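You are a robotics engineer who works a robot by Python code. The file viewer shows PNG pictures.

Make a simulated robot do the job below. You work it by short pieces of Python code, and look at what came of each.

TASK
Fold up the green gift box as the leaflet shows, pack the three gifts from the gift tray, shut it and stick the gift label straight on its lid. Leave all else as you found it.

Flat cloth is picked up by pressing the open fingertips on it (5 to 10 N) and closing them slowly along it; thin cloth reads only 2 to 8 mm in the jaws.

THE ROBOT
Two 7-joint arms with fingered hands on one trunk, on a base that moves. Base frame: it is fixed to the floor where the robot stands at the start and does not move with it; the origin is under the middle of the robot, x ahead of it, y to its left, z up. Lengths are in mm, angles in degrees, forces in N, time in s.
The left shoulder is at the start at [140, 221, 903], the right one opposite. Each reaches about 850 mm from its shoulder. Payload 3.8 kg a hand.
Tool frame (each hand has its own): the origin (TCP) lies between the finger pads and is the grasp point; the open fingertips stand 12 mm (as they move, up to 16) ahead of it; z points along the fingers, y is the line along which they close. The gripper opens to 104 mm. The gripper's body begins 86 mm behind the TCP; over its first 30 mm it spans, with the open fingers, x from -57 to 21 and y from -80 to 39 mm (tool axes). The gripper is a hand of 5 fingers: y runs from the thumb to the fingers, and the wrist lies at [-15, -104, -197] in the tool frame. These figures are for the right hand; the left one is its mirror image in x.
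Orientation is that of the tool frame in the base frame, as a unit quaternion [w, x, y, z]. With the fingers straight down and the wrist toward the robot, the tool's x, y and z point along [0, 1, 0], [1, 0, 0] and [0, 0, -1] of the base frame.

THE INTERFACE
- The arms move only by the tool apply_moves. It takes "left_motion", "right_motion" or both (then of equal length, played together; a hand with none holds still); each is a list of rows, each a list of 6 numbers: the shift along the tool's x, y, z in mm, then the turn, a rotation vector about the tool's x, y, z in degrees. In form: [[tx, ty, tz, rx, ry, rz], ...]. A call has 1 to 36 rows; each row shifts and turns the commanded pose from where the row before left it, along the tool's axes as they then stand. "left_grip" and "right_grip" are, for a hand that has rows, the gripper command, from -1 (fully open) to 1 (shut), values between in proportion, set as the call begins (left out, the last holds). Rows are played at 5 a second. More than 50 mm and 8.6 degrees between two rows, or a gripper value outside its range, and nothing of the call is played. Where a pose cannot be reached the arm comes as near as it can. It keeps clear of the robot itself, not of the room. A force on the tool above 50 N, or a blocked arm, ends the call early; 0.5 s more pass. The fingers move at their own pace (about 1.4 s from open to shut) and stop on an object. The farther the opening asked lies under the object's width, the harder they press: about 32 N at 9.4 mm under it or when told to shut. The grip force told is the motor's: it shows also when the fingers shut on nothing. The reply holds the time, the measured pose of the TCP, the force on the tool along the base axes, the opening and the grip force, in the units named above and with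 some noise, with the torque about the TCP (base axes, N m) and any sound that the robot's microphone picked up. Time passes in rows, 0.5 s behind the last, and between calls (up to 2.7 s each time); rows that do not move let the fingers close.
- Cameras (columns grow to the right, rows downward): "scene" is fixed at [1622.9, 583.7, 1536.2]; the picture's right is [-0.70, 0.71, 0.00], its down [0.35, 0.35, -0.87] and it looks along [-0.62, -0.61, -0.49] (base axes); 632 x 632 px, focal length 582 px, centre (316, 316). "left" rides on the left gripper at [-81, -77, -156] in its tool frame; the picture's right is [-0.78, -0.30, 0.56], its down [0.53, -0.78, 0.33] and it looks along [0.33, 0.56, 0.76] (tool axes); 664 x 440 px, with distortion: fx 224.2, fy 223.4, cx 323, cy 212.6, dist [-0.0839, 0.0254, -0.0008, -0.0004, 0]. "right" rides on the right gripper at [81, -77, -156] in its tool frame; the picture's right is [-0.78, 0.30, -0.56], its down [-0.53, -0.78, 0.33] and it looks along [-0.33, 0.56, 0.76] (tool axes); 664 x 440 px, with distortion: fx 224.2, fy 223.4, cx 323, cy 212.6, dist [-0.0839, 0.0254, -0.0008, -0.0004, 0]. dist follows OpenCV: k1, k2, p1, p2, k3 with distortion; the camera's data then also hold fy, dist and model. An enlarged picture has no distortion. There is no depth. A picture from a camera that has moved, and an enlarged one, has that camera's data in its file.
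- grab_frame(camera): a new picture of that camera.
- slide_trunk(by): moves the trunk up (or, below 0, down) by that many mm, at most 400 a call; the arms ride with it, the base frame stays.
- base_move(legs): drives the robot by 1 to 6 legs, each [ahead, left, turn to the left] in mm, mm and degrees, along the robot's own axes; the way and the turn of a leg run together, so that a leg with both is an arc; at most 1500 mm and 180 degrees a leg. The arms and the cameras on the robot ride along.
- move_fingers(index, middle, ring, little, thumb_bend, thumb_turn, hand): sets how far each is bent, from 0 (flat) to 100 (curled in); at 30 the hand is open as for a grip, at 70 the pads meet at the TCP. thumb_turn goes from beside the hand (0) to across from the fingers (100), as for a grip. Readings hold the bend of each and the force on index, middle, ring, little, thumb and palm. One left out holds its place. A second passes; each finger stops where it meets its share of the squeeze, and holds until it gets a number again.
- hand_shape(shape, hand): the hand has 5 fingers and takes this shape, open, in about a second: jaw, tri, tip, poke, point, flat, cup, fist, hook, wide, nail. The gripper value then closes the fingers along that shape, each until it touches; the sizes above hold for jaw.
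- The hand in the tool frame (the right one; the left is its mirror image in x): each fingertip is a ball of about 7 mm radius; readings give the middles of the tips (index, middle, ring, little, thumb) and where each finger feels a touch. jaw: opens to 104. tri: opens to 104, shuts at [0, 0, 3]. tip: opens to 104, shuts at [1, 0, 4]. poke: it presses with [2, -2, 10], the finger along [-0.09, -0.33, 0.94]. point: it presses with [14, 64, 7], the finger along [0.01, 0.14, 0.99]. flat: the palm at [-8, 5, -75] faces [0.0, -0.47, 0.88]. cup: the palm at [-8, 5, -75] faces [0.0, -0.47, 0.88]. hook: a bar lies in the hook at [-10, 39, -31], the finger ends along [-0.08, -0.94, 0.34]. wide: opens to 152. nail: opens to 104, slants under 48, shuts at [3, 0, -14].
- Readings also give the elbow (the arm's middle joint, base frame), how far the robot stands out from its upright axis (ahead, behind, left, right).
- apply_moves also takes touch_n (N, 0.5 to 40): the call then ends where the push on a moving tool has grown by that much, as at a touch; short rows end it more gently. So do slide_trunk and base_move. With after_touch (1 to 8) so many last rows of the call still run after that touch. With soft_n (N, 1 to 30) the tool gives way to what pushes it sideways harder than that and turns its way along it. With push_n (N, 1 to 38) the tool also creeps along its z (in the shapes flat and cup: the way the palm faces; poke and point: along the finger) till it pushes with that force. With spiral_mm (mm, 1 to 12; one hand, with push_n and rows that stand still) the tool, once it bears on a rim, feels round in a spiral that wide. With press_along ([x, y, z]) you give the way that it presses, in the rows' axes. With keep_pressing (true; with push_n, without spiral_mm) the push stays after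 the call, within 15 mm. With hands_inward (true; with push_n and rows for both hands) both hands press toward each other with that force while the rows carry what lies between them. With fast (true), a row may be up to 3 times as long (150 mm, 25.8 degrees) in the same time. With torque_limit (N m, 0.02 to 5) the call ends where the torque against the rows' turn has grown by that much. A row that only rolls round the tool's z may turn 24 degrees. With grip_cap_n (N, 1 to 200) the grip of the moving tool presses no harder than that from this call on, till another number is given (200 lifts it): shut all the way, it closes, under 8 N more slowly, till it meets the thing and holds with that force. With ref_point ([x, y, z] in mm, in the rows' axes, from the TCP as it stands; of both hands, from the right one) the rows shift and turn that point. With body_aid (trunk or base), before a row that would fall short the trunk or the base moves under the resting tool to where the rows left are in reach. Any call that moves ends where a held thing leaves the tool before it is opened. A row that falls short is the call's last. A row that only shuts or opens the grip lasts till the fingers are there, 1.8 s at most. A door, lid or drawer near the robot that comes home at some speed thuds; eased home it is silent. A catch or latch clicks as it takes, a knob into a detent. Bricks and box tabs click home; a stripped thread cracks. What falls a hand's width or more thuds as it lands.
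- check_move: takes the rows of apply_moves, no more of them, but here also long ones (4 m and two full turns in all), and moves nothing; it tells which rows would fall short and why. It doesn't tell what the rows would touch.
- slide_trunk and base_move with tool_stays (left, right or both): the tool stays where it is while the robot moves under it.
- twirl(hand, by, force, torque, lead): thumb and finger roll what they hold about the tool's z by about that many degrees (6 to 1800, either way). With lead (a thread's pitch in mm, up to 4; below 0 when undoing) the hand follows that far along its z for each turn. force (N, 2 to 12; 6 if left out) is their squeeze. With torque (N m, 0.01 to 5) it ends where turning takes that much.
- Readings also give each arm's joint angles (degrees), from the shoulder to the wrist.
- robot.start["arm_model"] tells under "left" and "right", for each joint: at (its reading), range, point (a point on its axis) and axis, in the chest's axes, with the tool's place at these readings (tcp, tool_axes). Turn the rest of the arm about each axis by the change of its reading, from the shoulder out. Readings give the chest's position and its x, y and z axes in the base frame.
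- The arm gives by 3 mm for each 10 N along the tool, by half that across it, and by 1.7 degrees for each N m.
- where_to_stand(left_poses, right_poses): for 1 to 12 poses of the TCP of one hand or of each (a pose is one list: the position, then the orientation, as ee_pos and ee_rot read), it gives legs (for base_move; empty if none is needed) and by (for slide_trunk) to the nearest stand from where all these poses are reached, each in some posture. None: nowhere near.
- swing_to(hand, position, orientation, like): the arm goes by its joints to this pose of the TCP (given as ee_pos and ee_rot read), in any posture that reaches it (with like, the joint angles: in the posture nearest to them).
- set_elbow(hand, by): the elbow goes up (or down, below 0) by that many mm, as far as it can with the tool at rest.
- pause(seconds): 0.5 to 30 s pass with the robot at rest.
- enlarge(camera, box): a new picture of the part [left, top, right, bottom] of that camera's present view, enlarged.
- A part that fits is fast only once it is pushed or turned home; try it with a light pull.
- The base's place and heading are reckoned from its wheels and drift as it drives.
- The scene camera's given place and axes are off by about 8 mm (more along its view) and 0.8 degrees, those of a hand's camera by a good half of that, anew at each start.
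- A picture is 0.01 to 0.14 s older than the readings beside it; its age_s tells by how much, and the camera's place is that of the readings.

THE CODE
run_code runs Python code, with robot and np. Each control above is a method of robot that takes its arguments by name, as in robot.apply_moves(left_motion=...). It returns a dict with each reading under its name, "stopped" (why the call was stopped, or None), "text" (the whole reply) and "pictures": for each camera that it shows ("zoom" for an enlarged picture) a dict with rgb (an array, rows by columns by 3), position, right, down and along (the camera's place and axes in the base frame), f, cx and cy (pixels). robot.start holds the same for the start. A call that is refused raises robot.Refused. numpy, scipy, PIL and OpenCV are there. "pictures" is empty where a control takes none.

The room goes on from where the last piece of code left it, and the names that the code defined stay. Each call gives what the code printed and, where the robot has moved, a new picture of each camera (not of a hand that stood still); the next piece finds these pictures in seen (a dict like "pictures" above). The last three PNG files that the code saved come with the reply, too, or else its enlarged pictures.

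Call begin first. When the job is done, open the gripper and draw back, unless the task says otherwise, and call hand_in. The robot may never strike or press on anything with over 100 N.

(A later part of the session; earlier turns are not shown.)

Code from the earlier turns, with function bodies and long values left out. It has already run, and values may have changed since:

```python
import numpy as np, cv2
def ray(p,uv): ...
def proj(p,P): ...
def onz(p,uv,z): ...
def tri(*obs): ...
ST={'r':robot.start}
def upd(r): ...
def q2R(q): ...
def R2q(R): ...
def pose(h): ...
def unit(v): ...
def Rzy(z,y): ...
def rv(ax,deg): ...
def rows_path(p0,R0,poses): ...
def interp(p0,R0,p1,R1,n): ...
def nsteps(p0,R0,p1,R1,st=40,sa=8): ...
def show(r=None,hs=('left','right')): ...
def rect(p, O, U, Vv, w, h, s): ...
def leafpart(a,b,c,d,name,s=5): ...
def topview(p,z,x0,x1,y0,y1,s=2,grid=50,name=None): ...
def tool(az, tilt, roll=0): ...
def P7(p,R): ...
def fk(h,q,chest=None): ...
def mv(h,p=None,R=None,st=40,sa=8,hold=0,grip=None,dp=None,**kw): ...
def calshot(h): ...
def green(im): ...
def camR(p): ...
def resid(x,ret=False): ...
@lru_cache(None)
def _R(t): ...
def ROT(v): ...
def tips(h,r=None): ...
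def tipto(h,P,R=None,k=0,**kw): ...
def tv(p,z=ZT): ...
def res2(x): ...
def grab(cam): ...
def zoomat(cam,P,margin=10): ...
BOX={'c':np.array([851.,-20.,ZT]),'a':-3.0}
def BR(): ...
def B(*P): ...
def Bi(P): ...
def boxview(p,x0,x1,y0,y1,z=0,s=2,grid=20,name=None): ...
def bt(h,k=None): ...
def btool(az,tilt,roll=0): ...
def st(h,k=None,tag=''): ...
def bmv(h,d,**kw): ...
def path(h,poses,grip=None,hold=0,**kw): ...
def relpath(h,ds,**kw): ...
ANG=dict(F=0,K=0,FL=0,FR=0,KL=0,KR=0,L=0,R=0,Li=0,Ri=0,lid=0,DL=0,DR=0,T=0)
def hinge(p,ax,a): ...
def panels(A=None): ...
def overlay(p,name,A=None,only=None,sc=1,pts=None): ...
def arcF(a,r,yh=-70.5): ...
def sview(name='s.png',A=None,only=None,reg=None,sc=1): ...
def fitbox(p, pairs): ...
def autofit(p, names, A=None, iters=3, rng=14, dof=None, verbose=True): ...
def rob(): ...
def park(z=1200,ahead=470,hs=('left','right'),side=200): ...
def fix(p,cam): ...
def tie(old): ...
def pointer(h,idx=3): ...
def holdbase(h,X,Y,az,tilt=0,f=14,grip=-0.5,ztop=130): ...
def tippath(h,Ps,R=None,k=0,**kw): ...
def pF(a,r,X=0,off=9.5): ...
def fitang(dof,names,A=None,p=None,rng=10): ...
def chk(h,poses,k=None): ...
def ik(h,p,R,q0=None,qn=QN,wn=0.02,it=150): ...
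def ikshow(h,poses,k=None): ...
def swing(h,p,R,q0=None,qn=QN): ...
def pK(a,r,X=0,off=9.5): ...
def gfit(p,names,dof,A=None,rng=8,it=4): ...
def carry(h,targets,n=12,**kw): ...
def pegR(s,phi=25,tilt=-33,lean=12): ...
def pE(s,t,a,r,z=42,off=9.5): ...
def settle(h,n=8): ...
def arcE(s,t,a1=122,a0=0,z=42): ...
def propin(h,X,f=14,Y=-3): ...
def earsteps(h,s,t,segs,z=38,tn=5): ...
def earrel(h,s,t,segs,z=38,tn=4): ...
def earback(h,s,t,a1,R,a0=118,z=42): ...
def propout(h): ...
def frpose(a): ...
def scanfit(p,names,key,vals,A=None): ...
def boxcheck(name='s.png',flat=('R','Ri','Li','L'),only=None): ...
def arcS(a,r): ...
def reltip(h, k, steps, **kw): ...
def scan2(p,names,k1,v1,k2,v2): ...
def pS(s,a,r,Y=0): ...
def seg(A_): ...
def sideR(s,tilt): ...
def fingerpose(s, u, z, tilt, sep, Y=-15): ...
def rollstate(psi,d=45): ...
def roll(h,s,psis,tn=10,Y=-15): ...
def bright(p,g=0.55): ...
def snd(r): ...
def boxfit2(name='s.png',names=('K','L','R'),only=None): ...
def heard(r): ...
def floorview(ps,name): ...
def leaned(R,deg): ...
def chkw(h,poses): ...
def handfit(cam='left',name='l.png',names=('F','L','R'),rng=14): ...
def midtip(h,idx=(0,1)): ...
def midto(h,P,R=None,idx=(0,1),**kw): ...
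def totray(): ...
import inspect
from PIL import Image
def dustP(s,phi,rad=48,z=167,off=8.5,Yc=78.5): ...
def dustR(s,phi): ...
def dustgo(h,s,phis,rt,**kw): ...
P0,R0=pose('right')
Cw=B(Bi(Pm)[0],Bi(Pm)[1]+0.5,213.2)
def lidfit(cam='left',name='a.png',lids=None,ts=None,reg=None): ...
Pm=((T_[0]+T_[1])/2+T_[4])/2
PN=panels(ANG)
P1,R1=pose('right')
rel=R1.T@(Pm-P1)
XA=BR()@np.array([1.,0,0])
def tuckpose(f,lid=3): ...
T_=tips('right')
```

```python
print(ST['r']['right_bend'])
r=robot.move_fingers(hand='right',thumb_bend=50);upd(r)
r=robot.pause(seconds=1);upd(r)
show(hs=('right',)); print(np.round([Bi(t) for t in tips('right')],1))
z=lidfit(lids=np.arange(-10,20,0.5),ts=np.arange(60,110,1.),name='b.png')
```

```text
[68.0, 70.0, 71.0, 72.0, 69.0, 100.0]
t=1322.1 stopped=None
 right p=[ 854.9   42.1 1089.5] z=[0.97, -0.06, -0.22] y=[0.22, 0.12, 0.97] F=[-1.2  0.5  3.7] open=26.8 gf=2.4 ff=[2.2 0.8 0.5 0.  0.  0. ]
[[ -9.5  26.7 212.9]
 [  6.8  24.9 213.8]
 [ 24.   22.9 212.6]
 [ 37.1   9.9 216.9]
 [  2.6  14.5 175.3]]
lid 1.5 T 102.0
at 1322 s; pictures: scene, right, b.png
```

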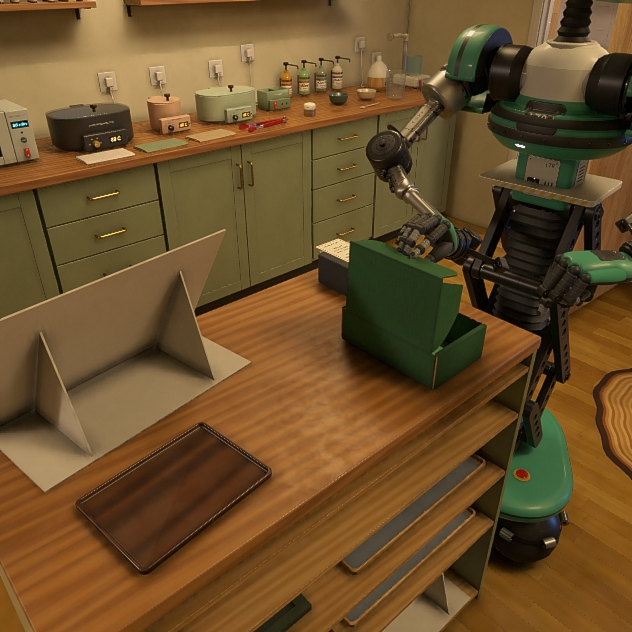

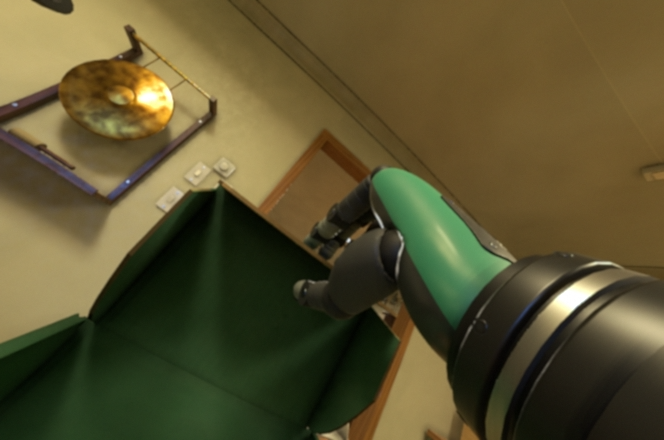

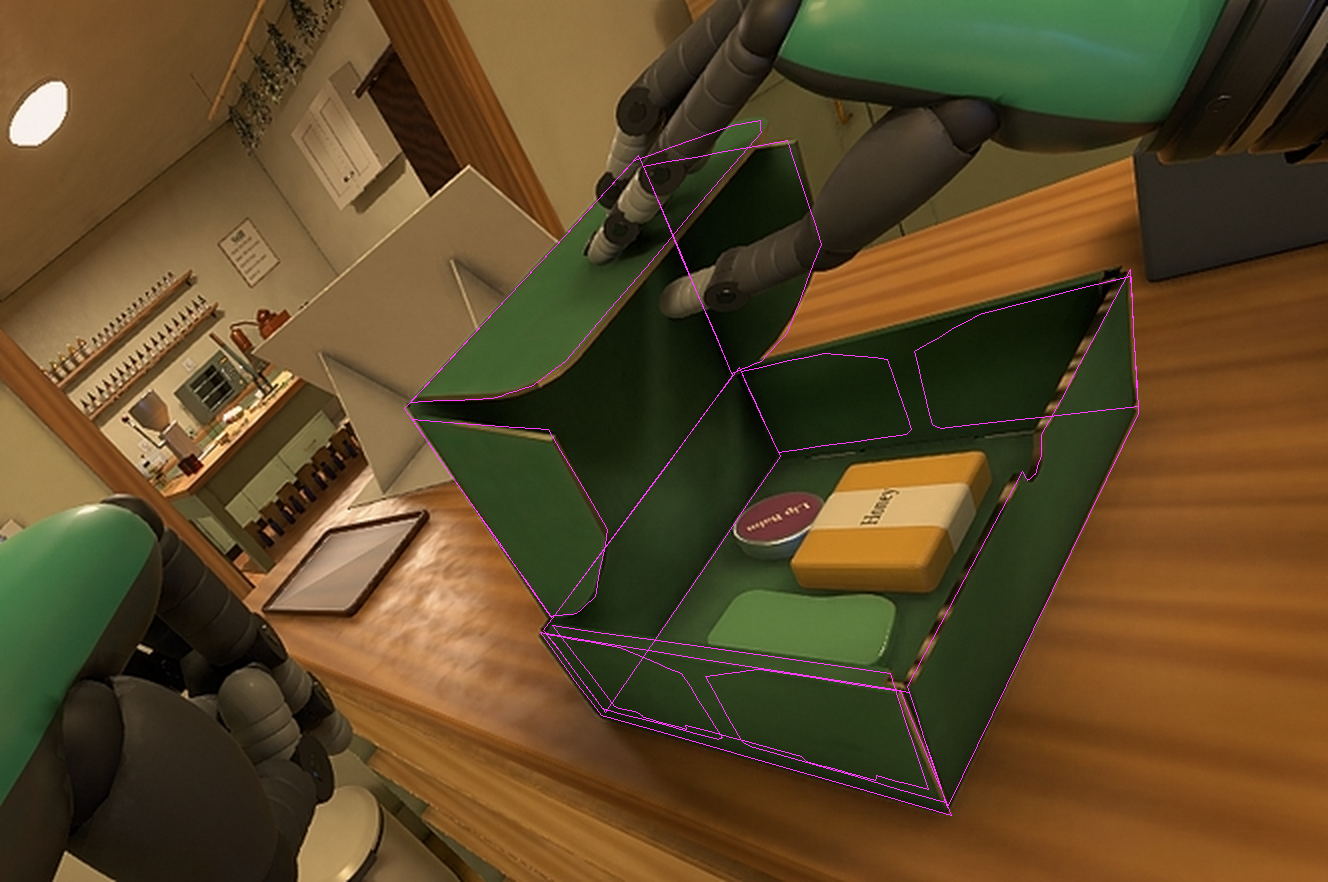

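```python
r=path('right',[tuckpose(f,2) for f in np.arange(88,51,-5)],hold=1)
show(hs=('right',))
r=robot.apply_moves(right_motion=[[0,0,0,0,0,0]]*3+[[0,0,-12,0,0,0]]*4+[[0,0,0,0,0,0]]*2,right_grip=-0.1,grip_cap_n=14);upd(r)
show(hs=('right',)); print(np.round([Bi(t) for t in tips('right')],1))
handfit(names=('F','L','K'),rng=10)
z=lidfit(lids=np.arange(-10,20,0.5),ts=np.arange(45,90,1.),name='b.png')
```

```text
t=1324.1 stopped=None
 right p=[ 869.2   41.3 1126.6] z=[0.79, -0.05, -0.61] y=[0.61, 0.09, 0.79] F=[ 0.6 -1.3  0.8] open=24.4 gf=0.1 ff=[0.  0.  0.1 0.  0.  0. ]
t=1326.9 stopped=None
 right p=[ 832.    42.1 1156.4] z=[0.79, -0.05, -0.61] y=[0.61, 0.08, 0.79] F=[ 0.4 -0.3  0. ] open=57.3 gf=0.1 ff=[0. 0. 0. 0. 0. 0.]
[[-13.   19.9 300. ]
 [  4.   21.5 300. ]
 [ 19.8  21.9 304.6]
 [ 36.5  14.9 315.6]
 [  4.1 -22.3 244.4]]
fit [835.3  41.8 -95.9] n 149 med 0.75
lid 0.5 T 72.0
at 1327 s; pictures: scene, right, l.png, b.png
```

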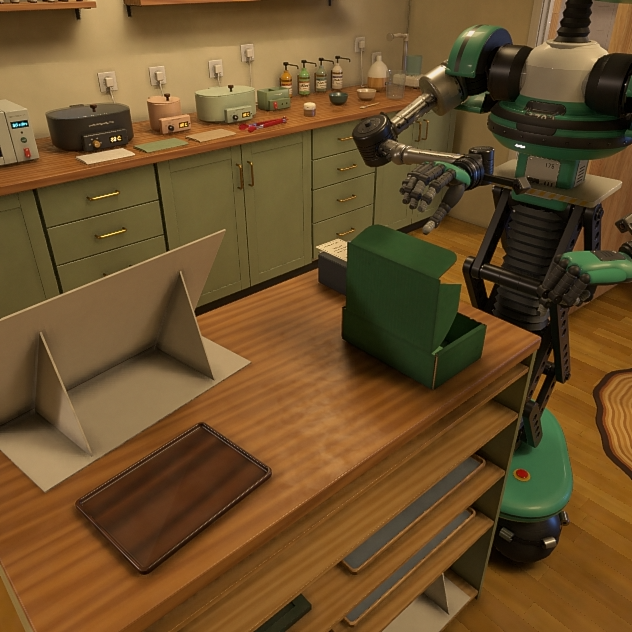

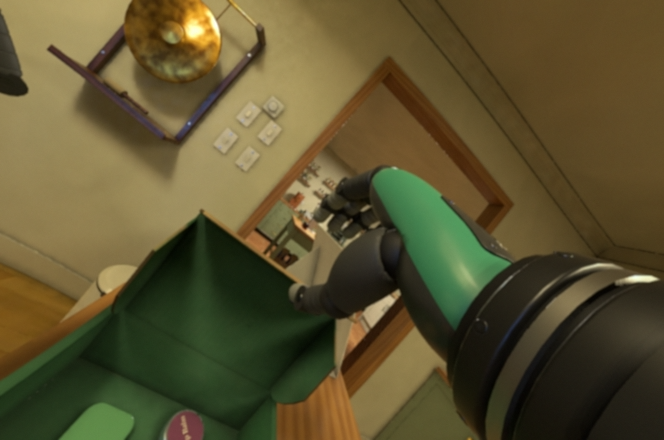

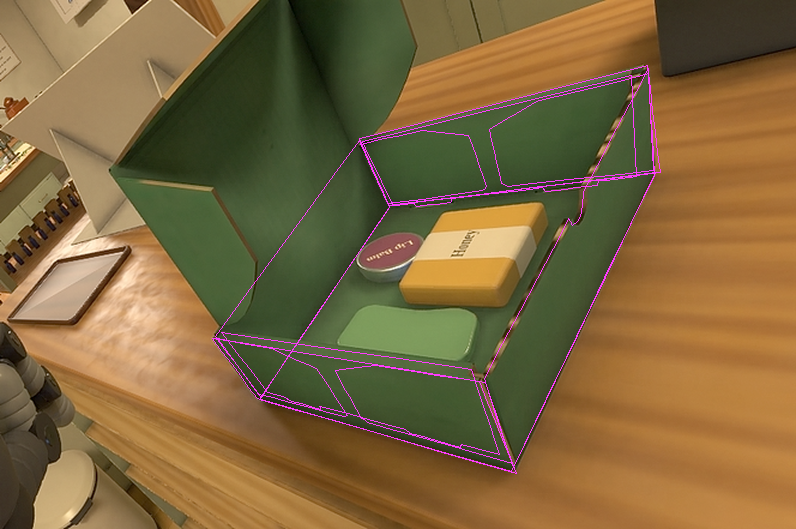

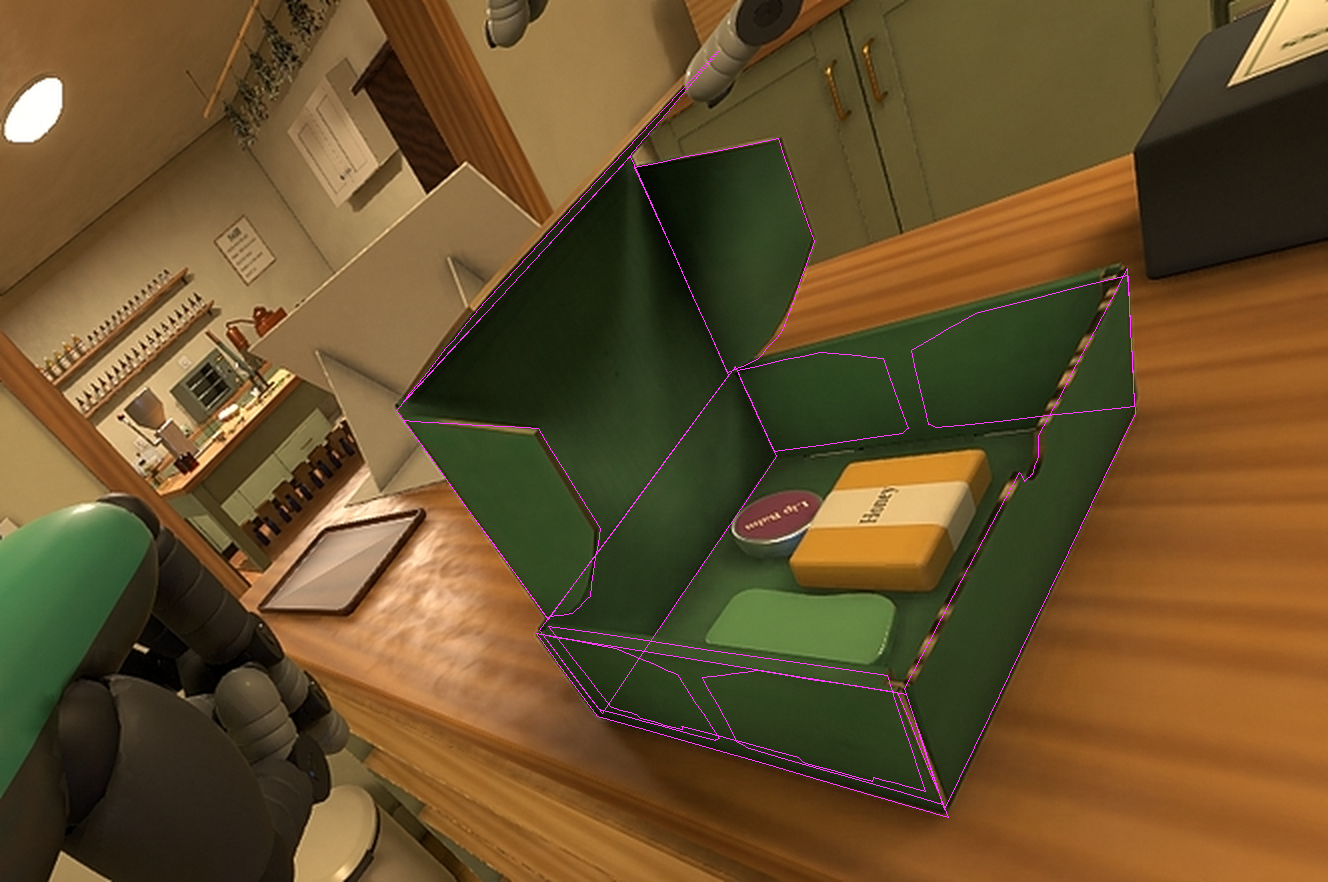

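```python
r=mv('right',B(-10,0,310),btool(90,20),st=20,grip=-0.95)
r=mv('right',B(-10,38,275),btool(90,0),st=20,hold=1)
FT=np.array(ST['r']['right_fingertips']); print(FT, ST['r']['right_joint angles'])
def lidpt(th,s,off=9.5):
    a=np.radians(th)
    return np.array([74.5,71.5])+s*np.array([-np.cos(a),np.sin(a)])+off*np.array([np.sin(a),np.cos(a)])
def fpose(th,s,tilt,X=-7,off=9.5,ft=None):
    ft=(FT[0]+FT[1])/2 if ft is None else ft
    q=lidpt(th,s,off); R=btool(90,tilt)
    return (B(X,q[0],q[1])-R@ft,R)
sroll=lambda th:121-7*np.radians(90-th)
P,R=fpose(94,121,0)
r=mv('right',P,R,st=5,touch_n=2.5,hold=1)
show(hs=('right',)); print(np.round([Bi(t) for t in tips('right')],1))
if r['stopped'] is None:
    r=path('right',[fpose(t,sroll(t),0) for t in np.arange(90,59,-3)],hold=2)
    show(hs=('right',)); print(np.round([Bi(t) for t in tips('right')],1))
handfit(names=('F','L'),rng=10)
z=lidfit(lids=np.arange(15,45,0.5),ts=np.arange(55,90,1.),name='b.png')
```

```text
[[  5.8  57.4   3. ]
 [-11.2  58.1   3.4]
 [-27.7  58.6   0.5]
 [-43.2  55.9 -18.6]
 [  0.5 -58.1   2.3]] [68.3, 5.4, -52.5, 77.3, 25.1, -95.4, 52.6]
t=1333.5 stopped=None
 right p=[ 872.8   47.8 1076.8] z=[0.0, -0.0, -1.0] y=[0.99, -0.1, 0.0] F=[ 0.3 -0.2  0.4] open=96.1 gf=0.1 ff=[0.4 0.1 0.  0.1 0.1 0. ]
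[[-15.6  94.1 191.6]
 [  1.4  94.8 191.2]
 [ 17.9  95.3 194.1]
 [ 33.4  92.5 213.2]
 [-10.4 -21.4 191.9]]
t=1336.2 stopped=None
 right p=[ 801.3   54.2 1064.5] z=[0.0, 0.0, -1.0] y=[0.99, -0.1, 0.0] F=[1.  0.9 0.2] open=95.5 gf=0.0 ff=[0.8 0.1 0.  0.2 0.1 0. ]
[[-14.7  13.9 177.1]
 [  2.4  23.  178.8]
 [ 19.   23.4 181.6]
 [ 34.5  20.7 200.7]
 [ -9.5 -93.2 179.7]]
fit [828.1  43.  -89.3] n 28 med 0.29
lid 39.0 T 72.0
at 1336 s; pictures: scene, right, l.png, b.png
```

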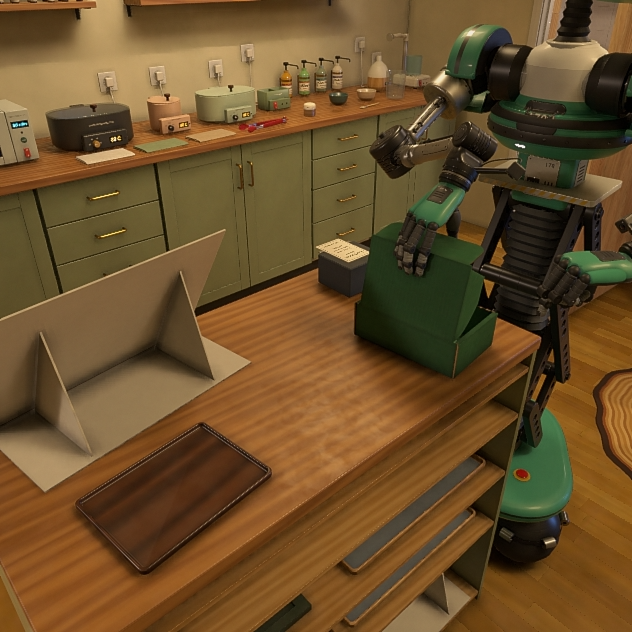

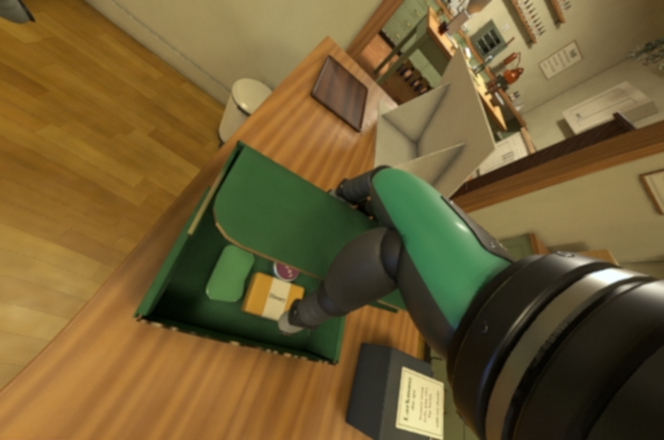

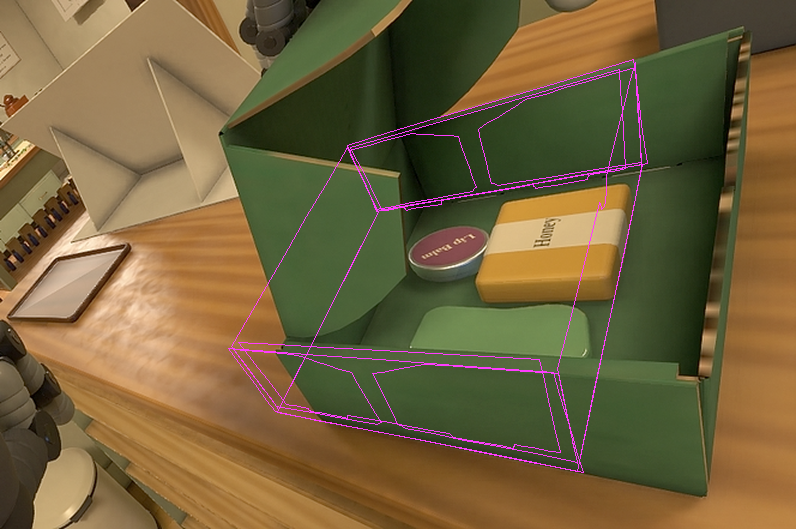

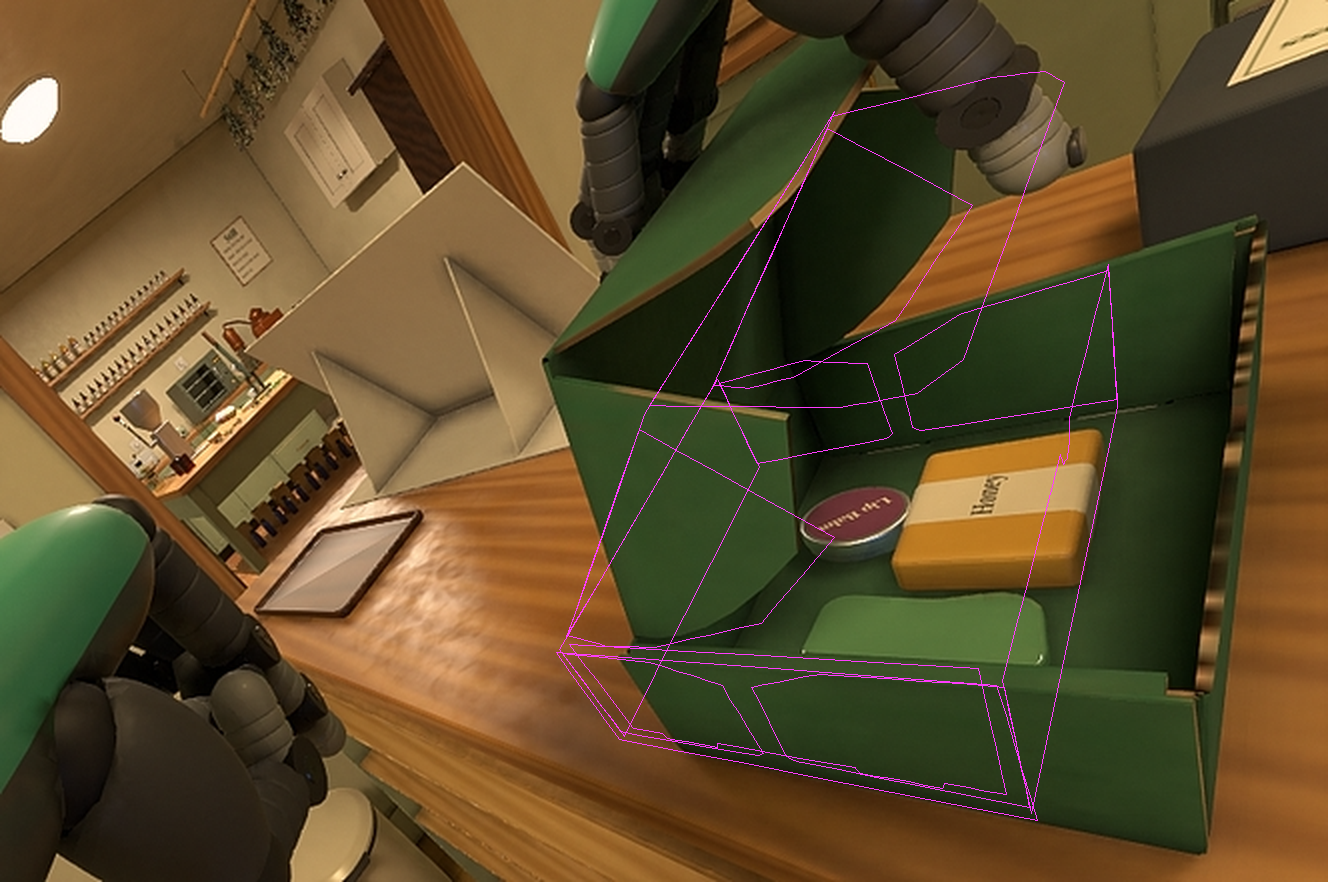

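```python
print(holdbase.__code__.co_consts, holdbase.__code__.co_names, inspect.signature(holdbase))
p=grab('left')
# corners read from the last pictures: front-left top, front-right top
z=zoomat('left',np.array([B(-115,-150,0),B(115,-150,0),B(-115,80,0),B(-105,80,200),B(105,80,200)]))
for uvp in [(541*1.0,0)]: pass
BOX['c']=np.array([795,45,882.4]);BOX['a']=-92.
for rng in (30,16,8): handfit(names=('F','L','R'),rng=rng)
z=lidfit(lids=np.arange(5,35,0.5),ts=np.arange(55,90,1.),name='b.png')
print(np.round([Bi(t) for t in tips('right')],1), ST['r']['right_bend'])
sview('c.png',only=['lid','T','DR','DL','K','L'])
```

```text
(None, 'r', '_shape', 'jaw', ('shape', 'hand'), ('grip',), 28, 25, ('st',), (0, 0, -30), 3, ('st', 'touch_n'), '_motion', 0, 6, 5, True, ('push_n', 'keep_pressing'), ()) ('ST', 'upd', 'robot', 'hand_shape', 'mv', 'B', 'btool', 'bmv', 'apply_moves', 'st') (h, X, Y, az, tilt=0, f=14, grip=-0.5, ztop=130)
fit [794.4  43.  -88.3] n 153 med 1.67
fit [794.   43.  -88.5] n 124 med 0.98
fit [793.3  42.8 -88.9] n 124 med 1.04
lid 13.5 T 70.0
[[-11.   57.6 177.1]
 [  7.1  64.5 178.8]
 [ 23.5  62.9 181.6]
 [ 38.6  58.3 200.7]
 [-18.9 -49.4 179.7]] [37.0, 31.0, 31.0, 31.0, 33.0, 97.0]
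at 1336 s; pictures: l.png, b.png, c.png
```

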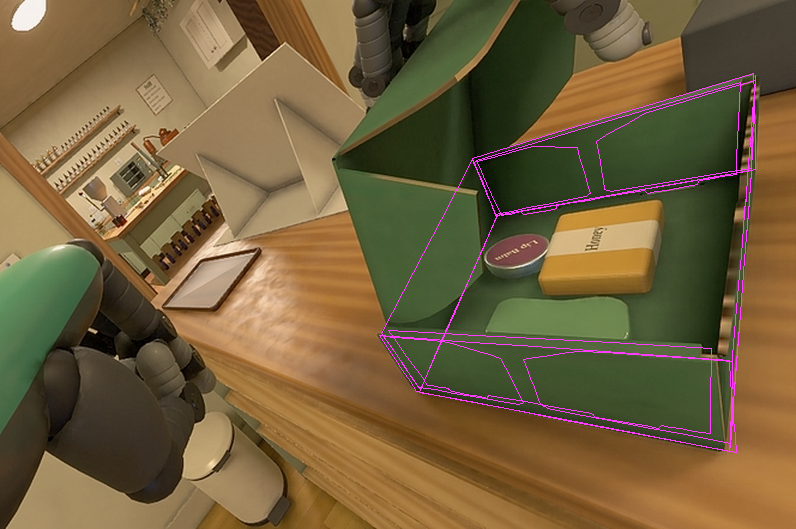

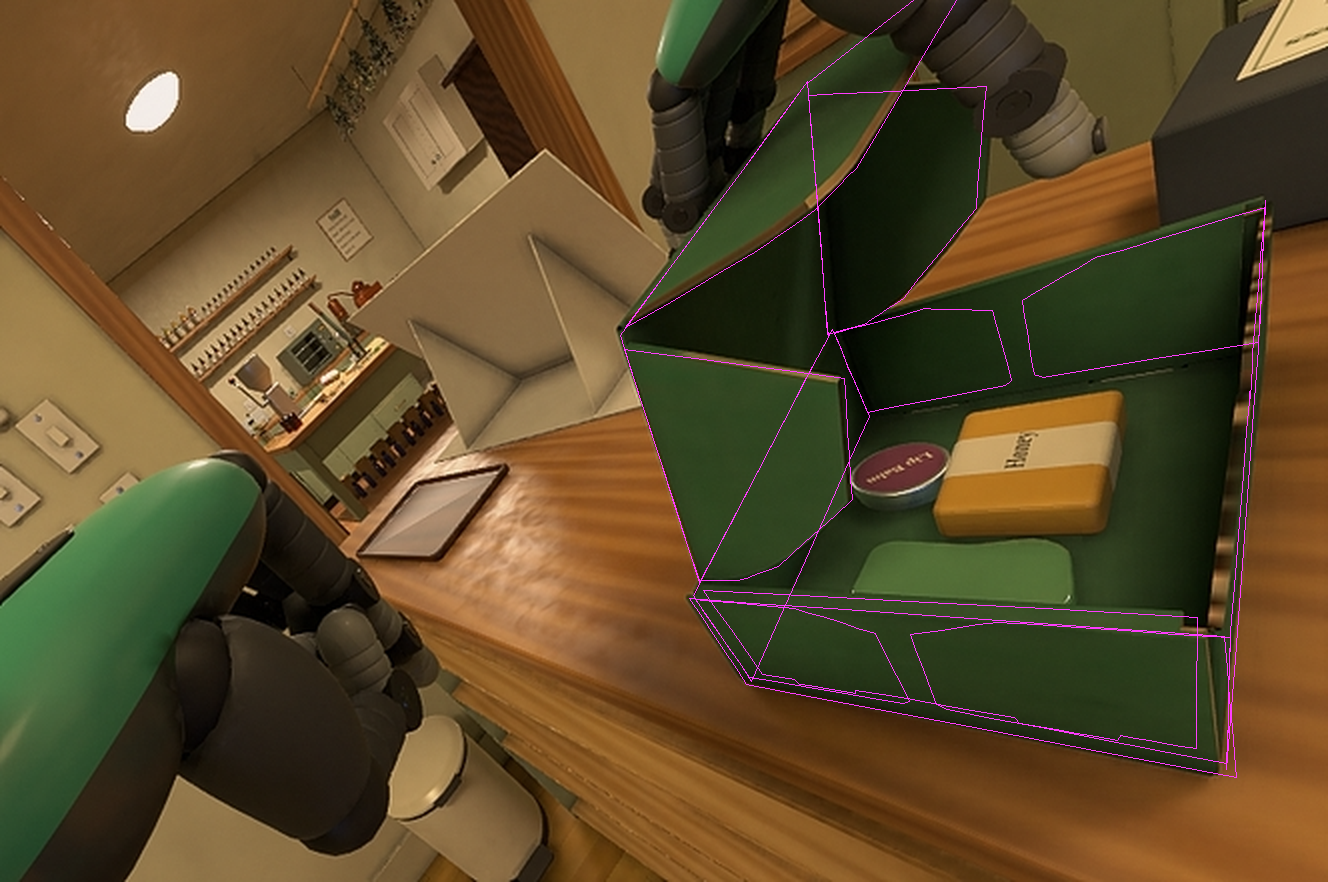

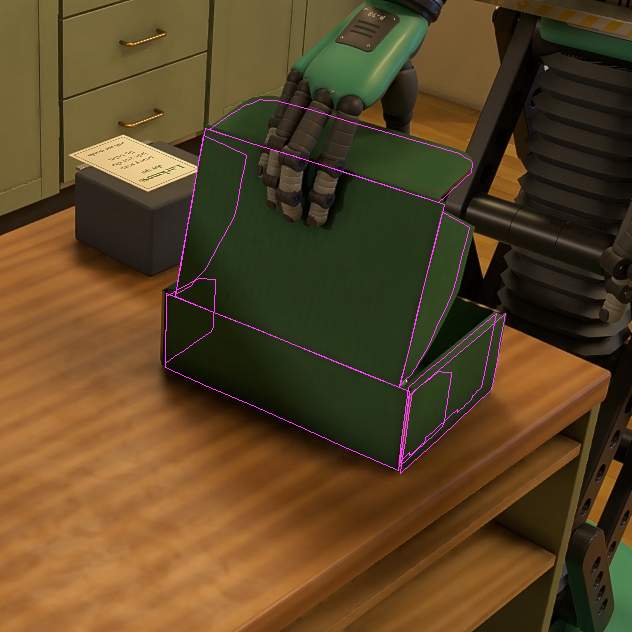

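```python
RH=btool(32,45)
print(chk('left',[((-170,0,130),RH),((-116,0,95),RH),((-116,0,76),RH)],0))
r=tipto('left',B(-165,-5,125),RH,k=0,st=15)
r=tipto('left',B(-117,0,96),RH,k=0,st=8,touch_n=2.5,hold=2)
show(); print(Bi(tips('left')[0]))
z=zoomat('left',np.array([B(-140,-70,60),B(-90,60,60),B(-140,60,120),B(-90,-70,120)]))
overlay(z,'a.png',sc=2,only=['lid','DL','F','L','K'],pts=[tips('left')[0]])
sview('c.png',only=['lid','T','DL','K','L'],reg=[[-160,-75,40],[-60,75,40],[-160,75,160],[-60,-75,160]])
```

```text
every row is in reach
None
t=1341.9 stopped=None
 left p=[792.2 165.2 981.7] z=[0.39, -0.59, -0.71] y=[0.38, -0.59, 0.71] F=[ 0.  -0.6 -0.4] open=0.0 gf=0.1 ff=[0.  0.  0.  0.  0.  0.1]
 right p=[ 801.5   54.3 1064.4] z=[0.0, 0.0, -1.0] y=[0.99, -0.1, 0.0] F=[ 1.  -0.4 -0.4] open=98.0 gf=0.1 ff=[0.1 0.  0.1 1.2 0.  0.1]
[-119.9    0.4   97.2]
at 1342 s; pictures: scene, left, a.png, c.png
```

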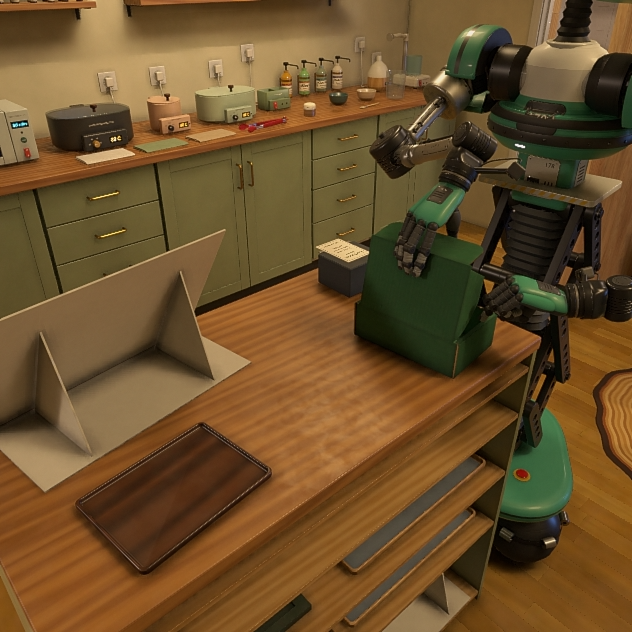

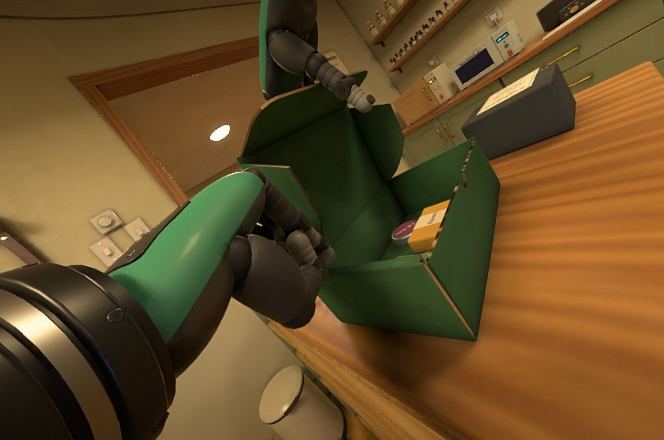

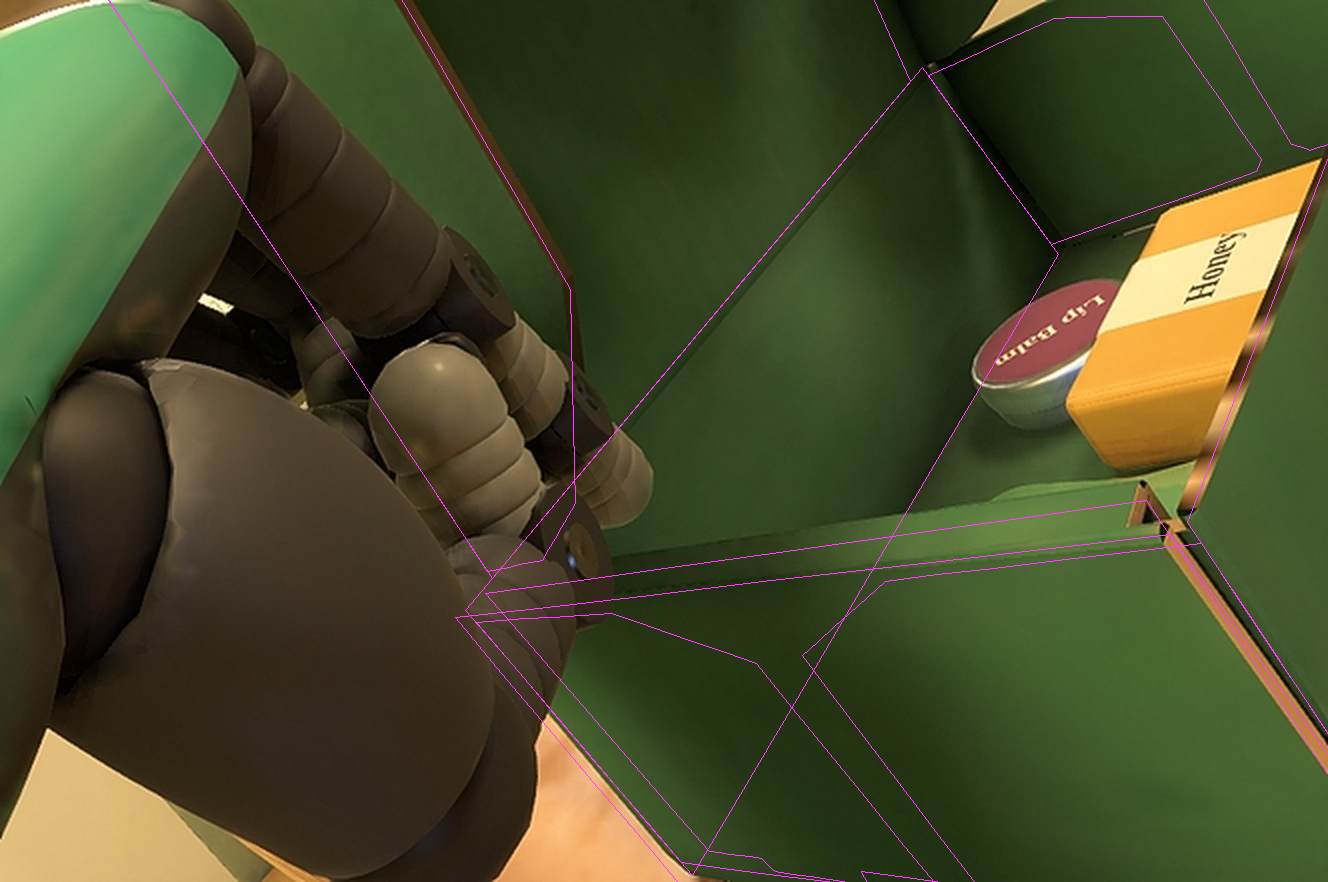

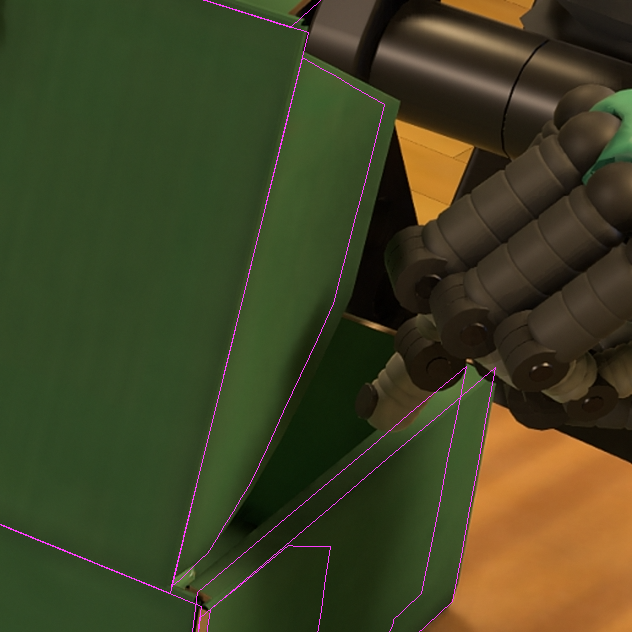

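```python
r=tipto('left',B(-114,0,92),RH,k=0,st=4,hold=2); print(Bi(tips('left')[0]))
r=mv('left',dp=np.array([0,0,-18.]),st=2,touch_n=3)
show(hs=('left',)); print(Bi(tips('left')[0]))
Rl=pose('left')[1]; dn=(Rl.T@np.array([0,0,-1.])).tolist()
r=robot.apply_moves(left_motion=[[0,0,0,0,0,0]]*8,push_n=7,keep_pressing=True,press_along=dn);upd(r)
show(); print(Bi(tips('left')[0]))
z=zoomat('left',np.array([B(-140,-70,60),B(-90,60,60),B(-140,60,120),B(-90,-70,120)]))
Image.fromarray(z['rgb']).resize((1328,880)).save('a.png')
sview('c.png',only=['DL'],reg=[[-160,-75,40],[-60,75,40],[-160,75,160],[-60,-75,160]])
```

```text
[-113.     0.9   92.5]
t=1345.6 stopped=stopped in row 9 (left hand): the force on the tool changed by as much as was asked; the commanded pose now lies on the row's line, as far along as the tool got
 left p=[790.5 158.1 963.4] z=[0.39, -0.59, -0.71] y=[0.38, -0.59, 0.71] F=[-0.6  0.4  0.9] open=0.0 gf=0.0 ff=[0.8 0.1 0.  0.  0.  0. ]
[-112.9   -0.3   80.1]
t=1347.6 stopped=None
 left p=[791.7 158.6 963.2] z=[0.39, -0.6, -0.7] y=[0.38, -0.59, 0.71] F=[-0.9 -0.5  8.5] open=0.0 gf=0.1 ff=[8.  0.  0.1 0.  0.  0. ]
 right p=[ 800.9   53.9 1064.7] z=[0.0, 0.0, -1.0] y=[0.99, -0.1, 0.0] F=[ 1.2  0.2 -0.1] open=98.1 gf=0.1 ff=[0.  0.  0.  1.  0.1 0. ]
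[-113.3    0.9   79.9]
at 1348 s; pictures: scene, left, a.png, c.png
```

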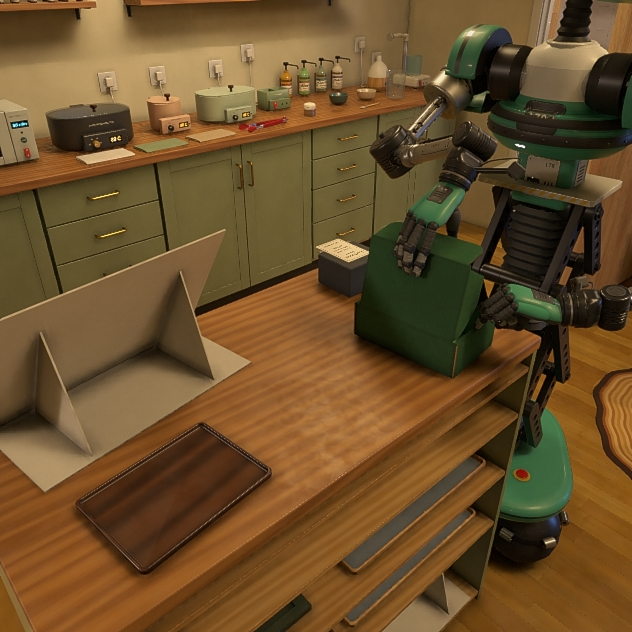

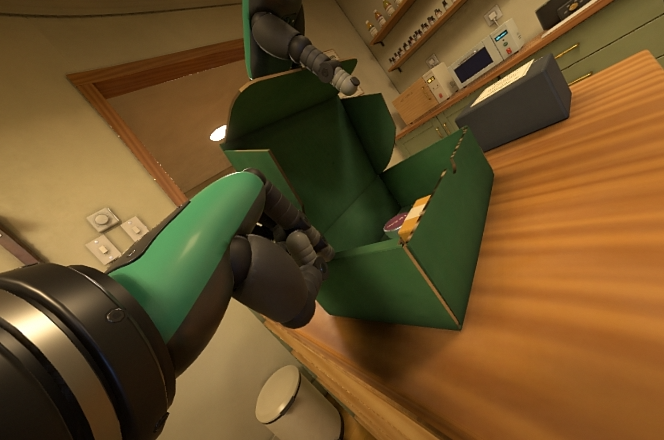

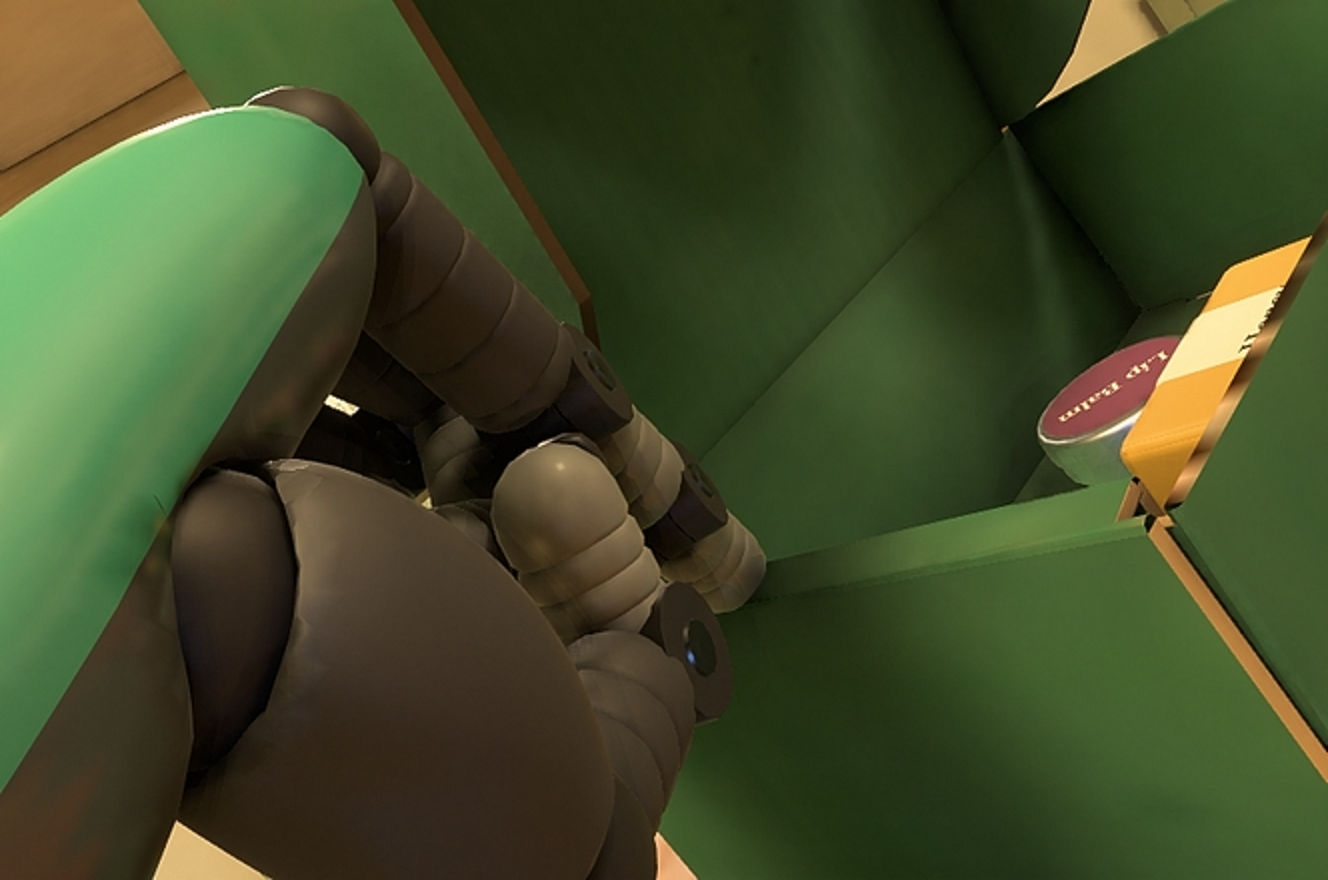

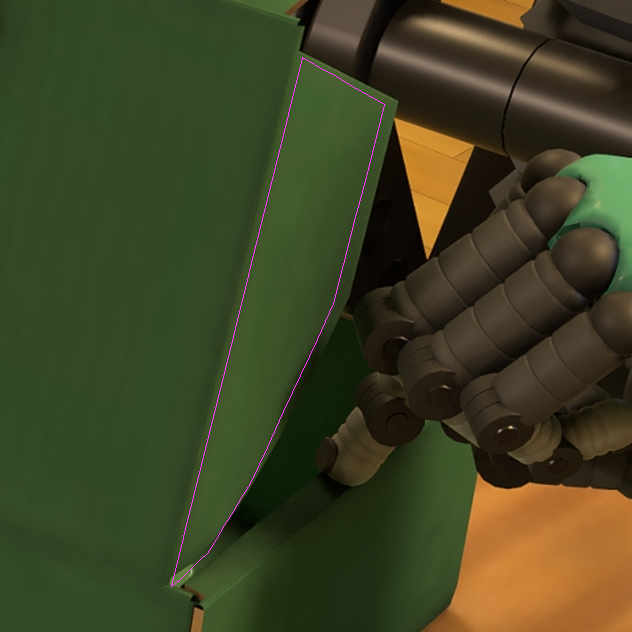

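```python
FT=np.array(ST['r']['right_fingertips']); print(FT)
def clamp(th,phi,s,rr,X=-10,off=9.5):
    Pf=lidpt(th,s,off); C=lidpt(th,141.8,0); b=np.radians(th-phi)
    Pt=C+rr*np.array([-np.cos(b),np.sin(b)])+off*np.array([np.sin(b),np.cos(b)])
    d=Pf-Pt; tilt=np.degrees(np.arctan2(d[1],d[0])); w=np.linalg.norm(d)-14
    R=btool(90,tilt); M=(Pf+Pt)/2
    return B(X,M[0],M[1])-R@np.array([0,0,3.]),R,w,tilt
print(chkw('right',[fpose(t,sroll(t),0) for t in (80,60,40)]+[clamp(38,72,114,45)[:2],clamp(28,104,117,44)[:2],clamp(23,103,117,44)[:2]]))
r=path('right',[fpose(82,112,0),fpose(84,120,0),fpose(84,120,0)],hold=1)
r=path('right',[fpose(t,sroll(t),0) for t in np.arange(80,54,-2.5)],hold=2)
show(); print(np.round([Bi(t) for t in tips('right')],1), ST['r']['right_bend'])
p=grab('left')
ANG['lid']=scanfit(p,['DR','lid','T'],'lid',np.arange(25,45,0.5)); print(ANG['lid'])
overlay(p,'a.png',sc=2,only=['lid','DR','DL','T','F','L','K'])
sview('c.png',only=['lid','T','DL','K','L'],reg=[[-130,-90,0],[130,80,0],[-130,80,0],[-130,-90,220],[130,0,220]])
```

```text
[[  6.6  58.5   2.9]
 [-11.2  58.1   3.4]
 [-27.7  58.6   0.5]
 [-43.2  58.5 -20.7]
 [  0.5 -58.1   2.3]]
every row is in reach
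True
t=1351.3 stopped=None
 left p=[790.4 158.  962.9] z=[0.39, -0.6, -0.7] y=[0.38, -0.59, 0.71] F=[ 0.  -1.3  6.2] open=0.0 gf=0.0 ff=[6.2 0.1 0.  0.  0.  0. ]
 right p=[ 749.1   49.4 1056.2] z=[0.0, -0.0, -1.0] y=[1.0, 0.02, 0.0] F=[ 2.  -0.3  1.2] open=99.9 gf=0.2 ff=[2.2 0.1 0.  0.  0.  0.1]
[[ -11.9    3.5  169.3]
 [   3.8   14.   170.5]
 [  19.6   14.   174. ]
 [  35.8   11.9  193.8]
 [  -8.1 -102.2  171.4]] [38.0, 31.0, 31.0, 33.0, 31.0, 97.0]
31.5
at 1351 s; pictures: scene, right, a.png, c.png
```

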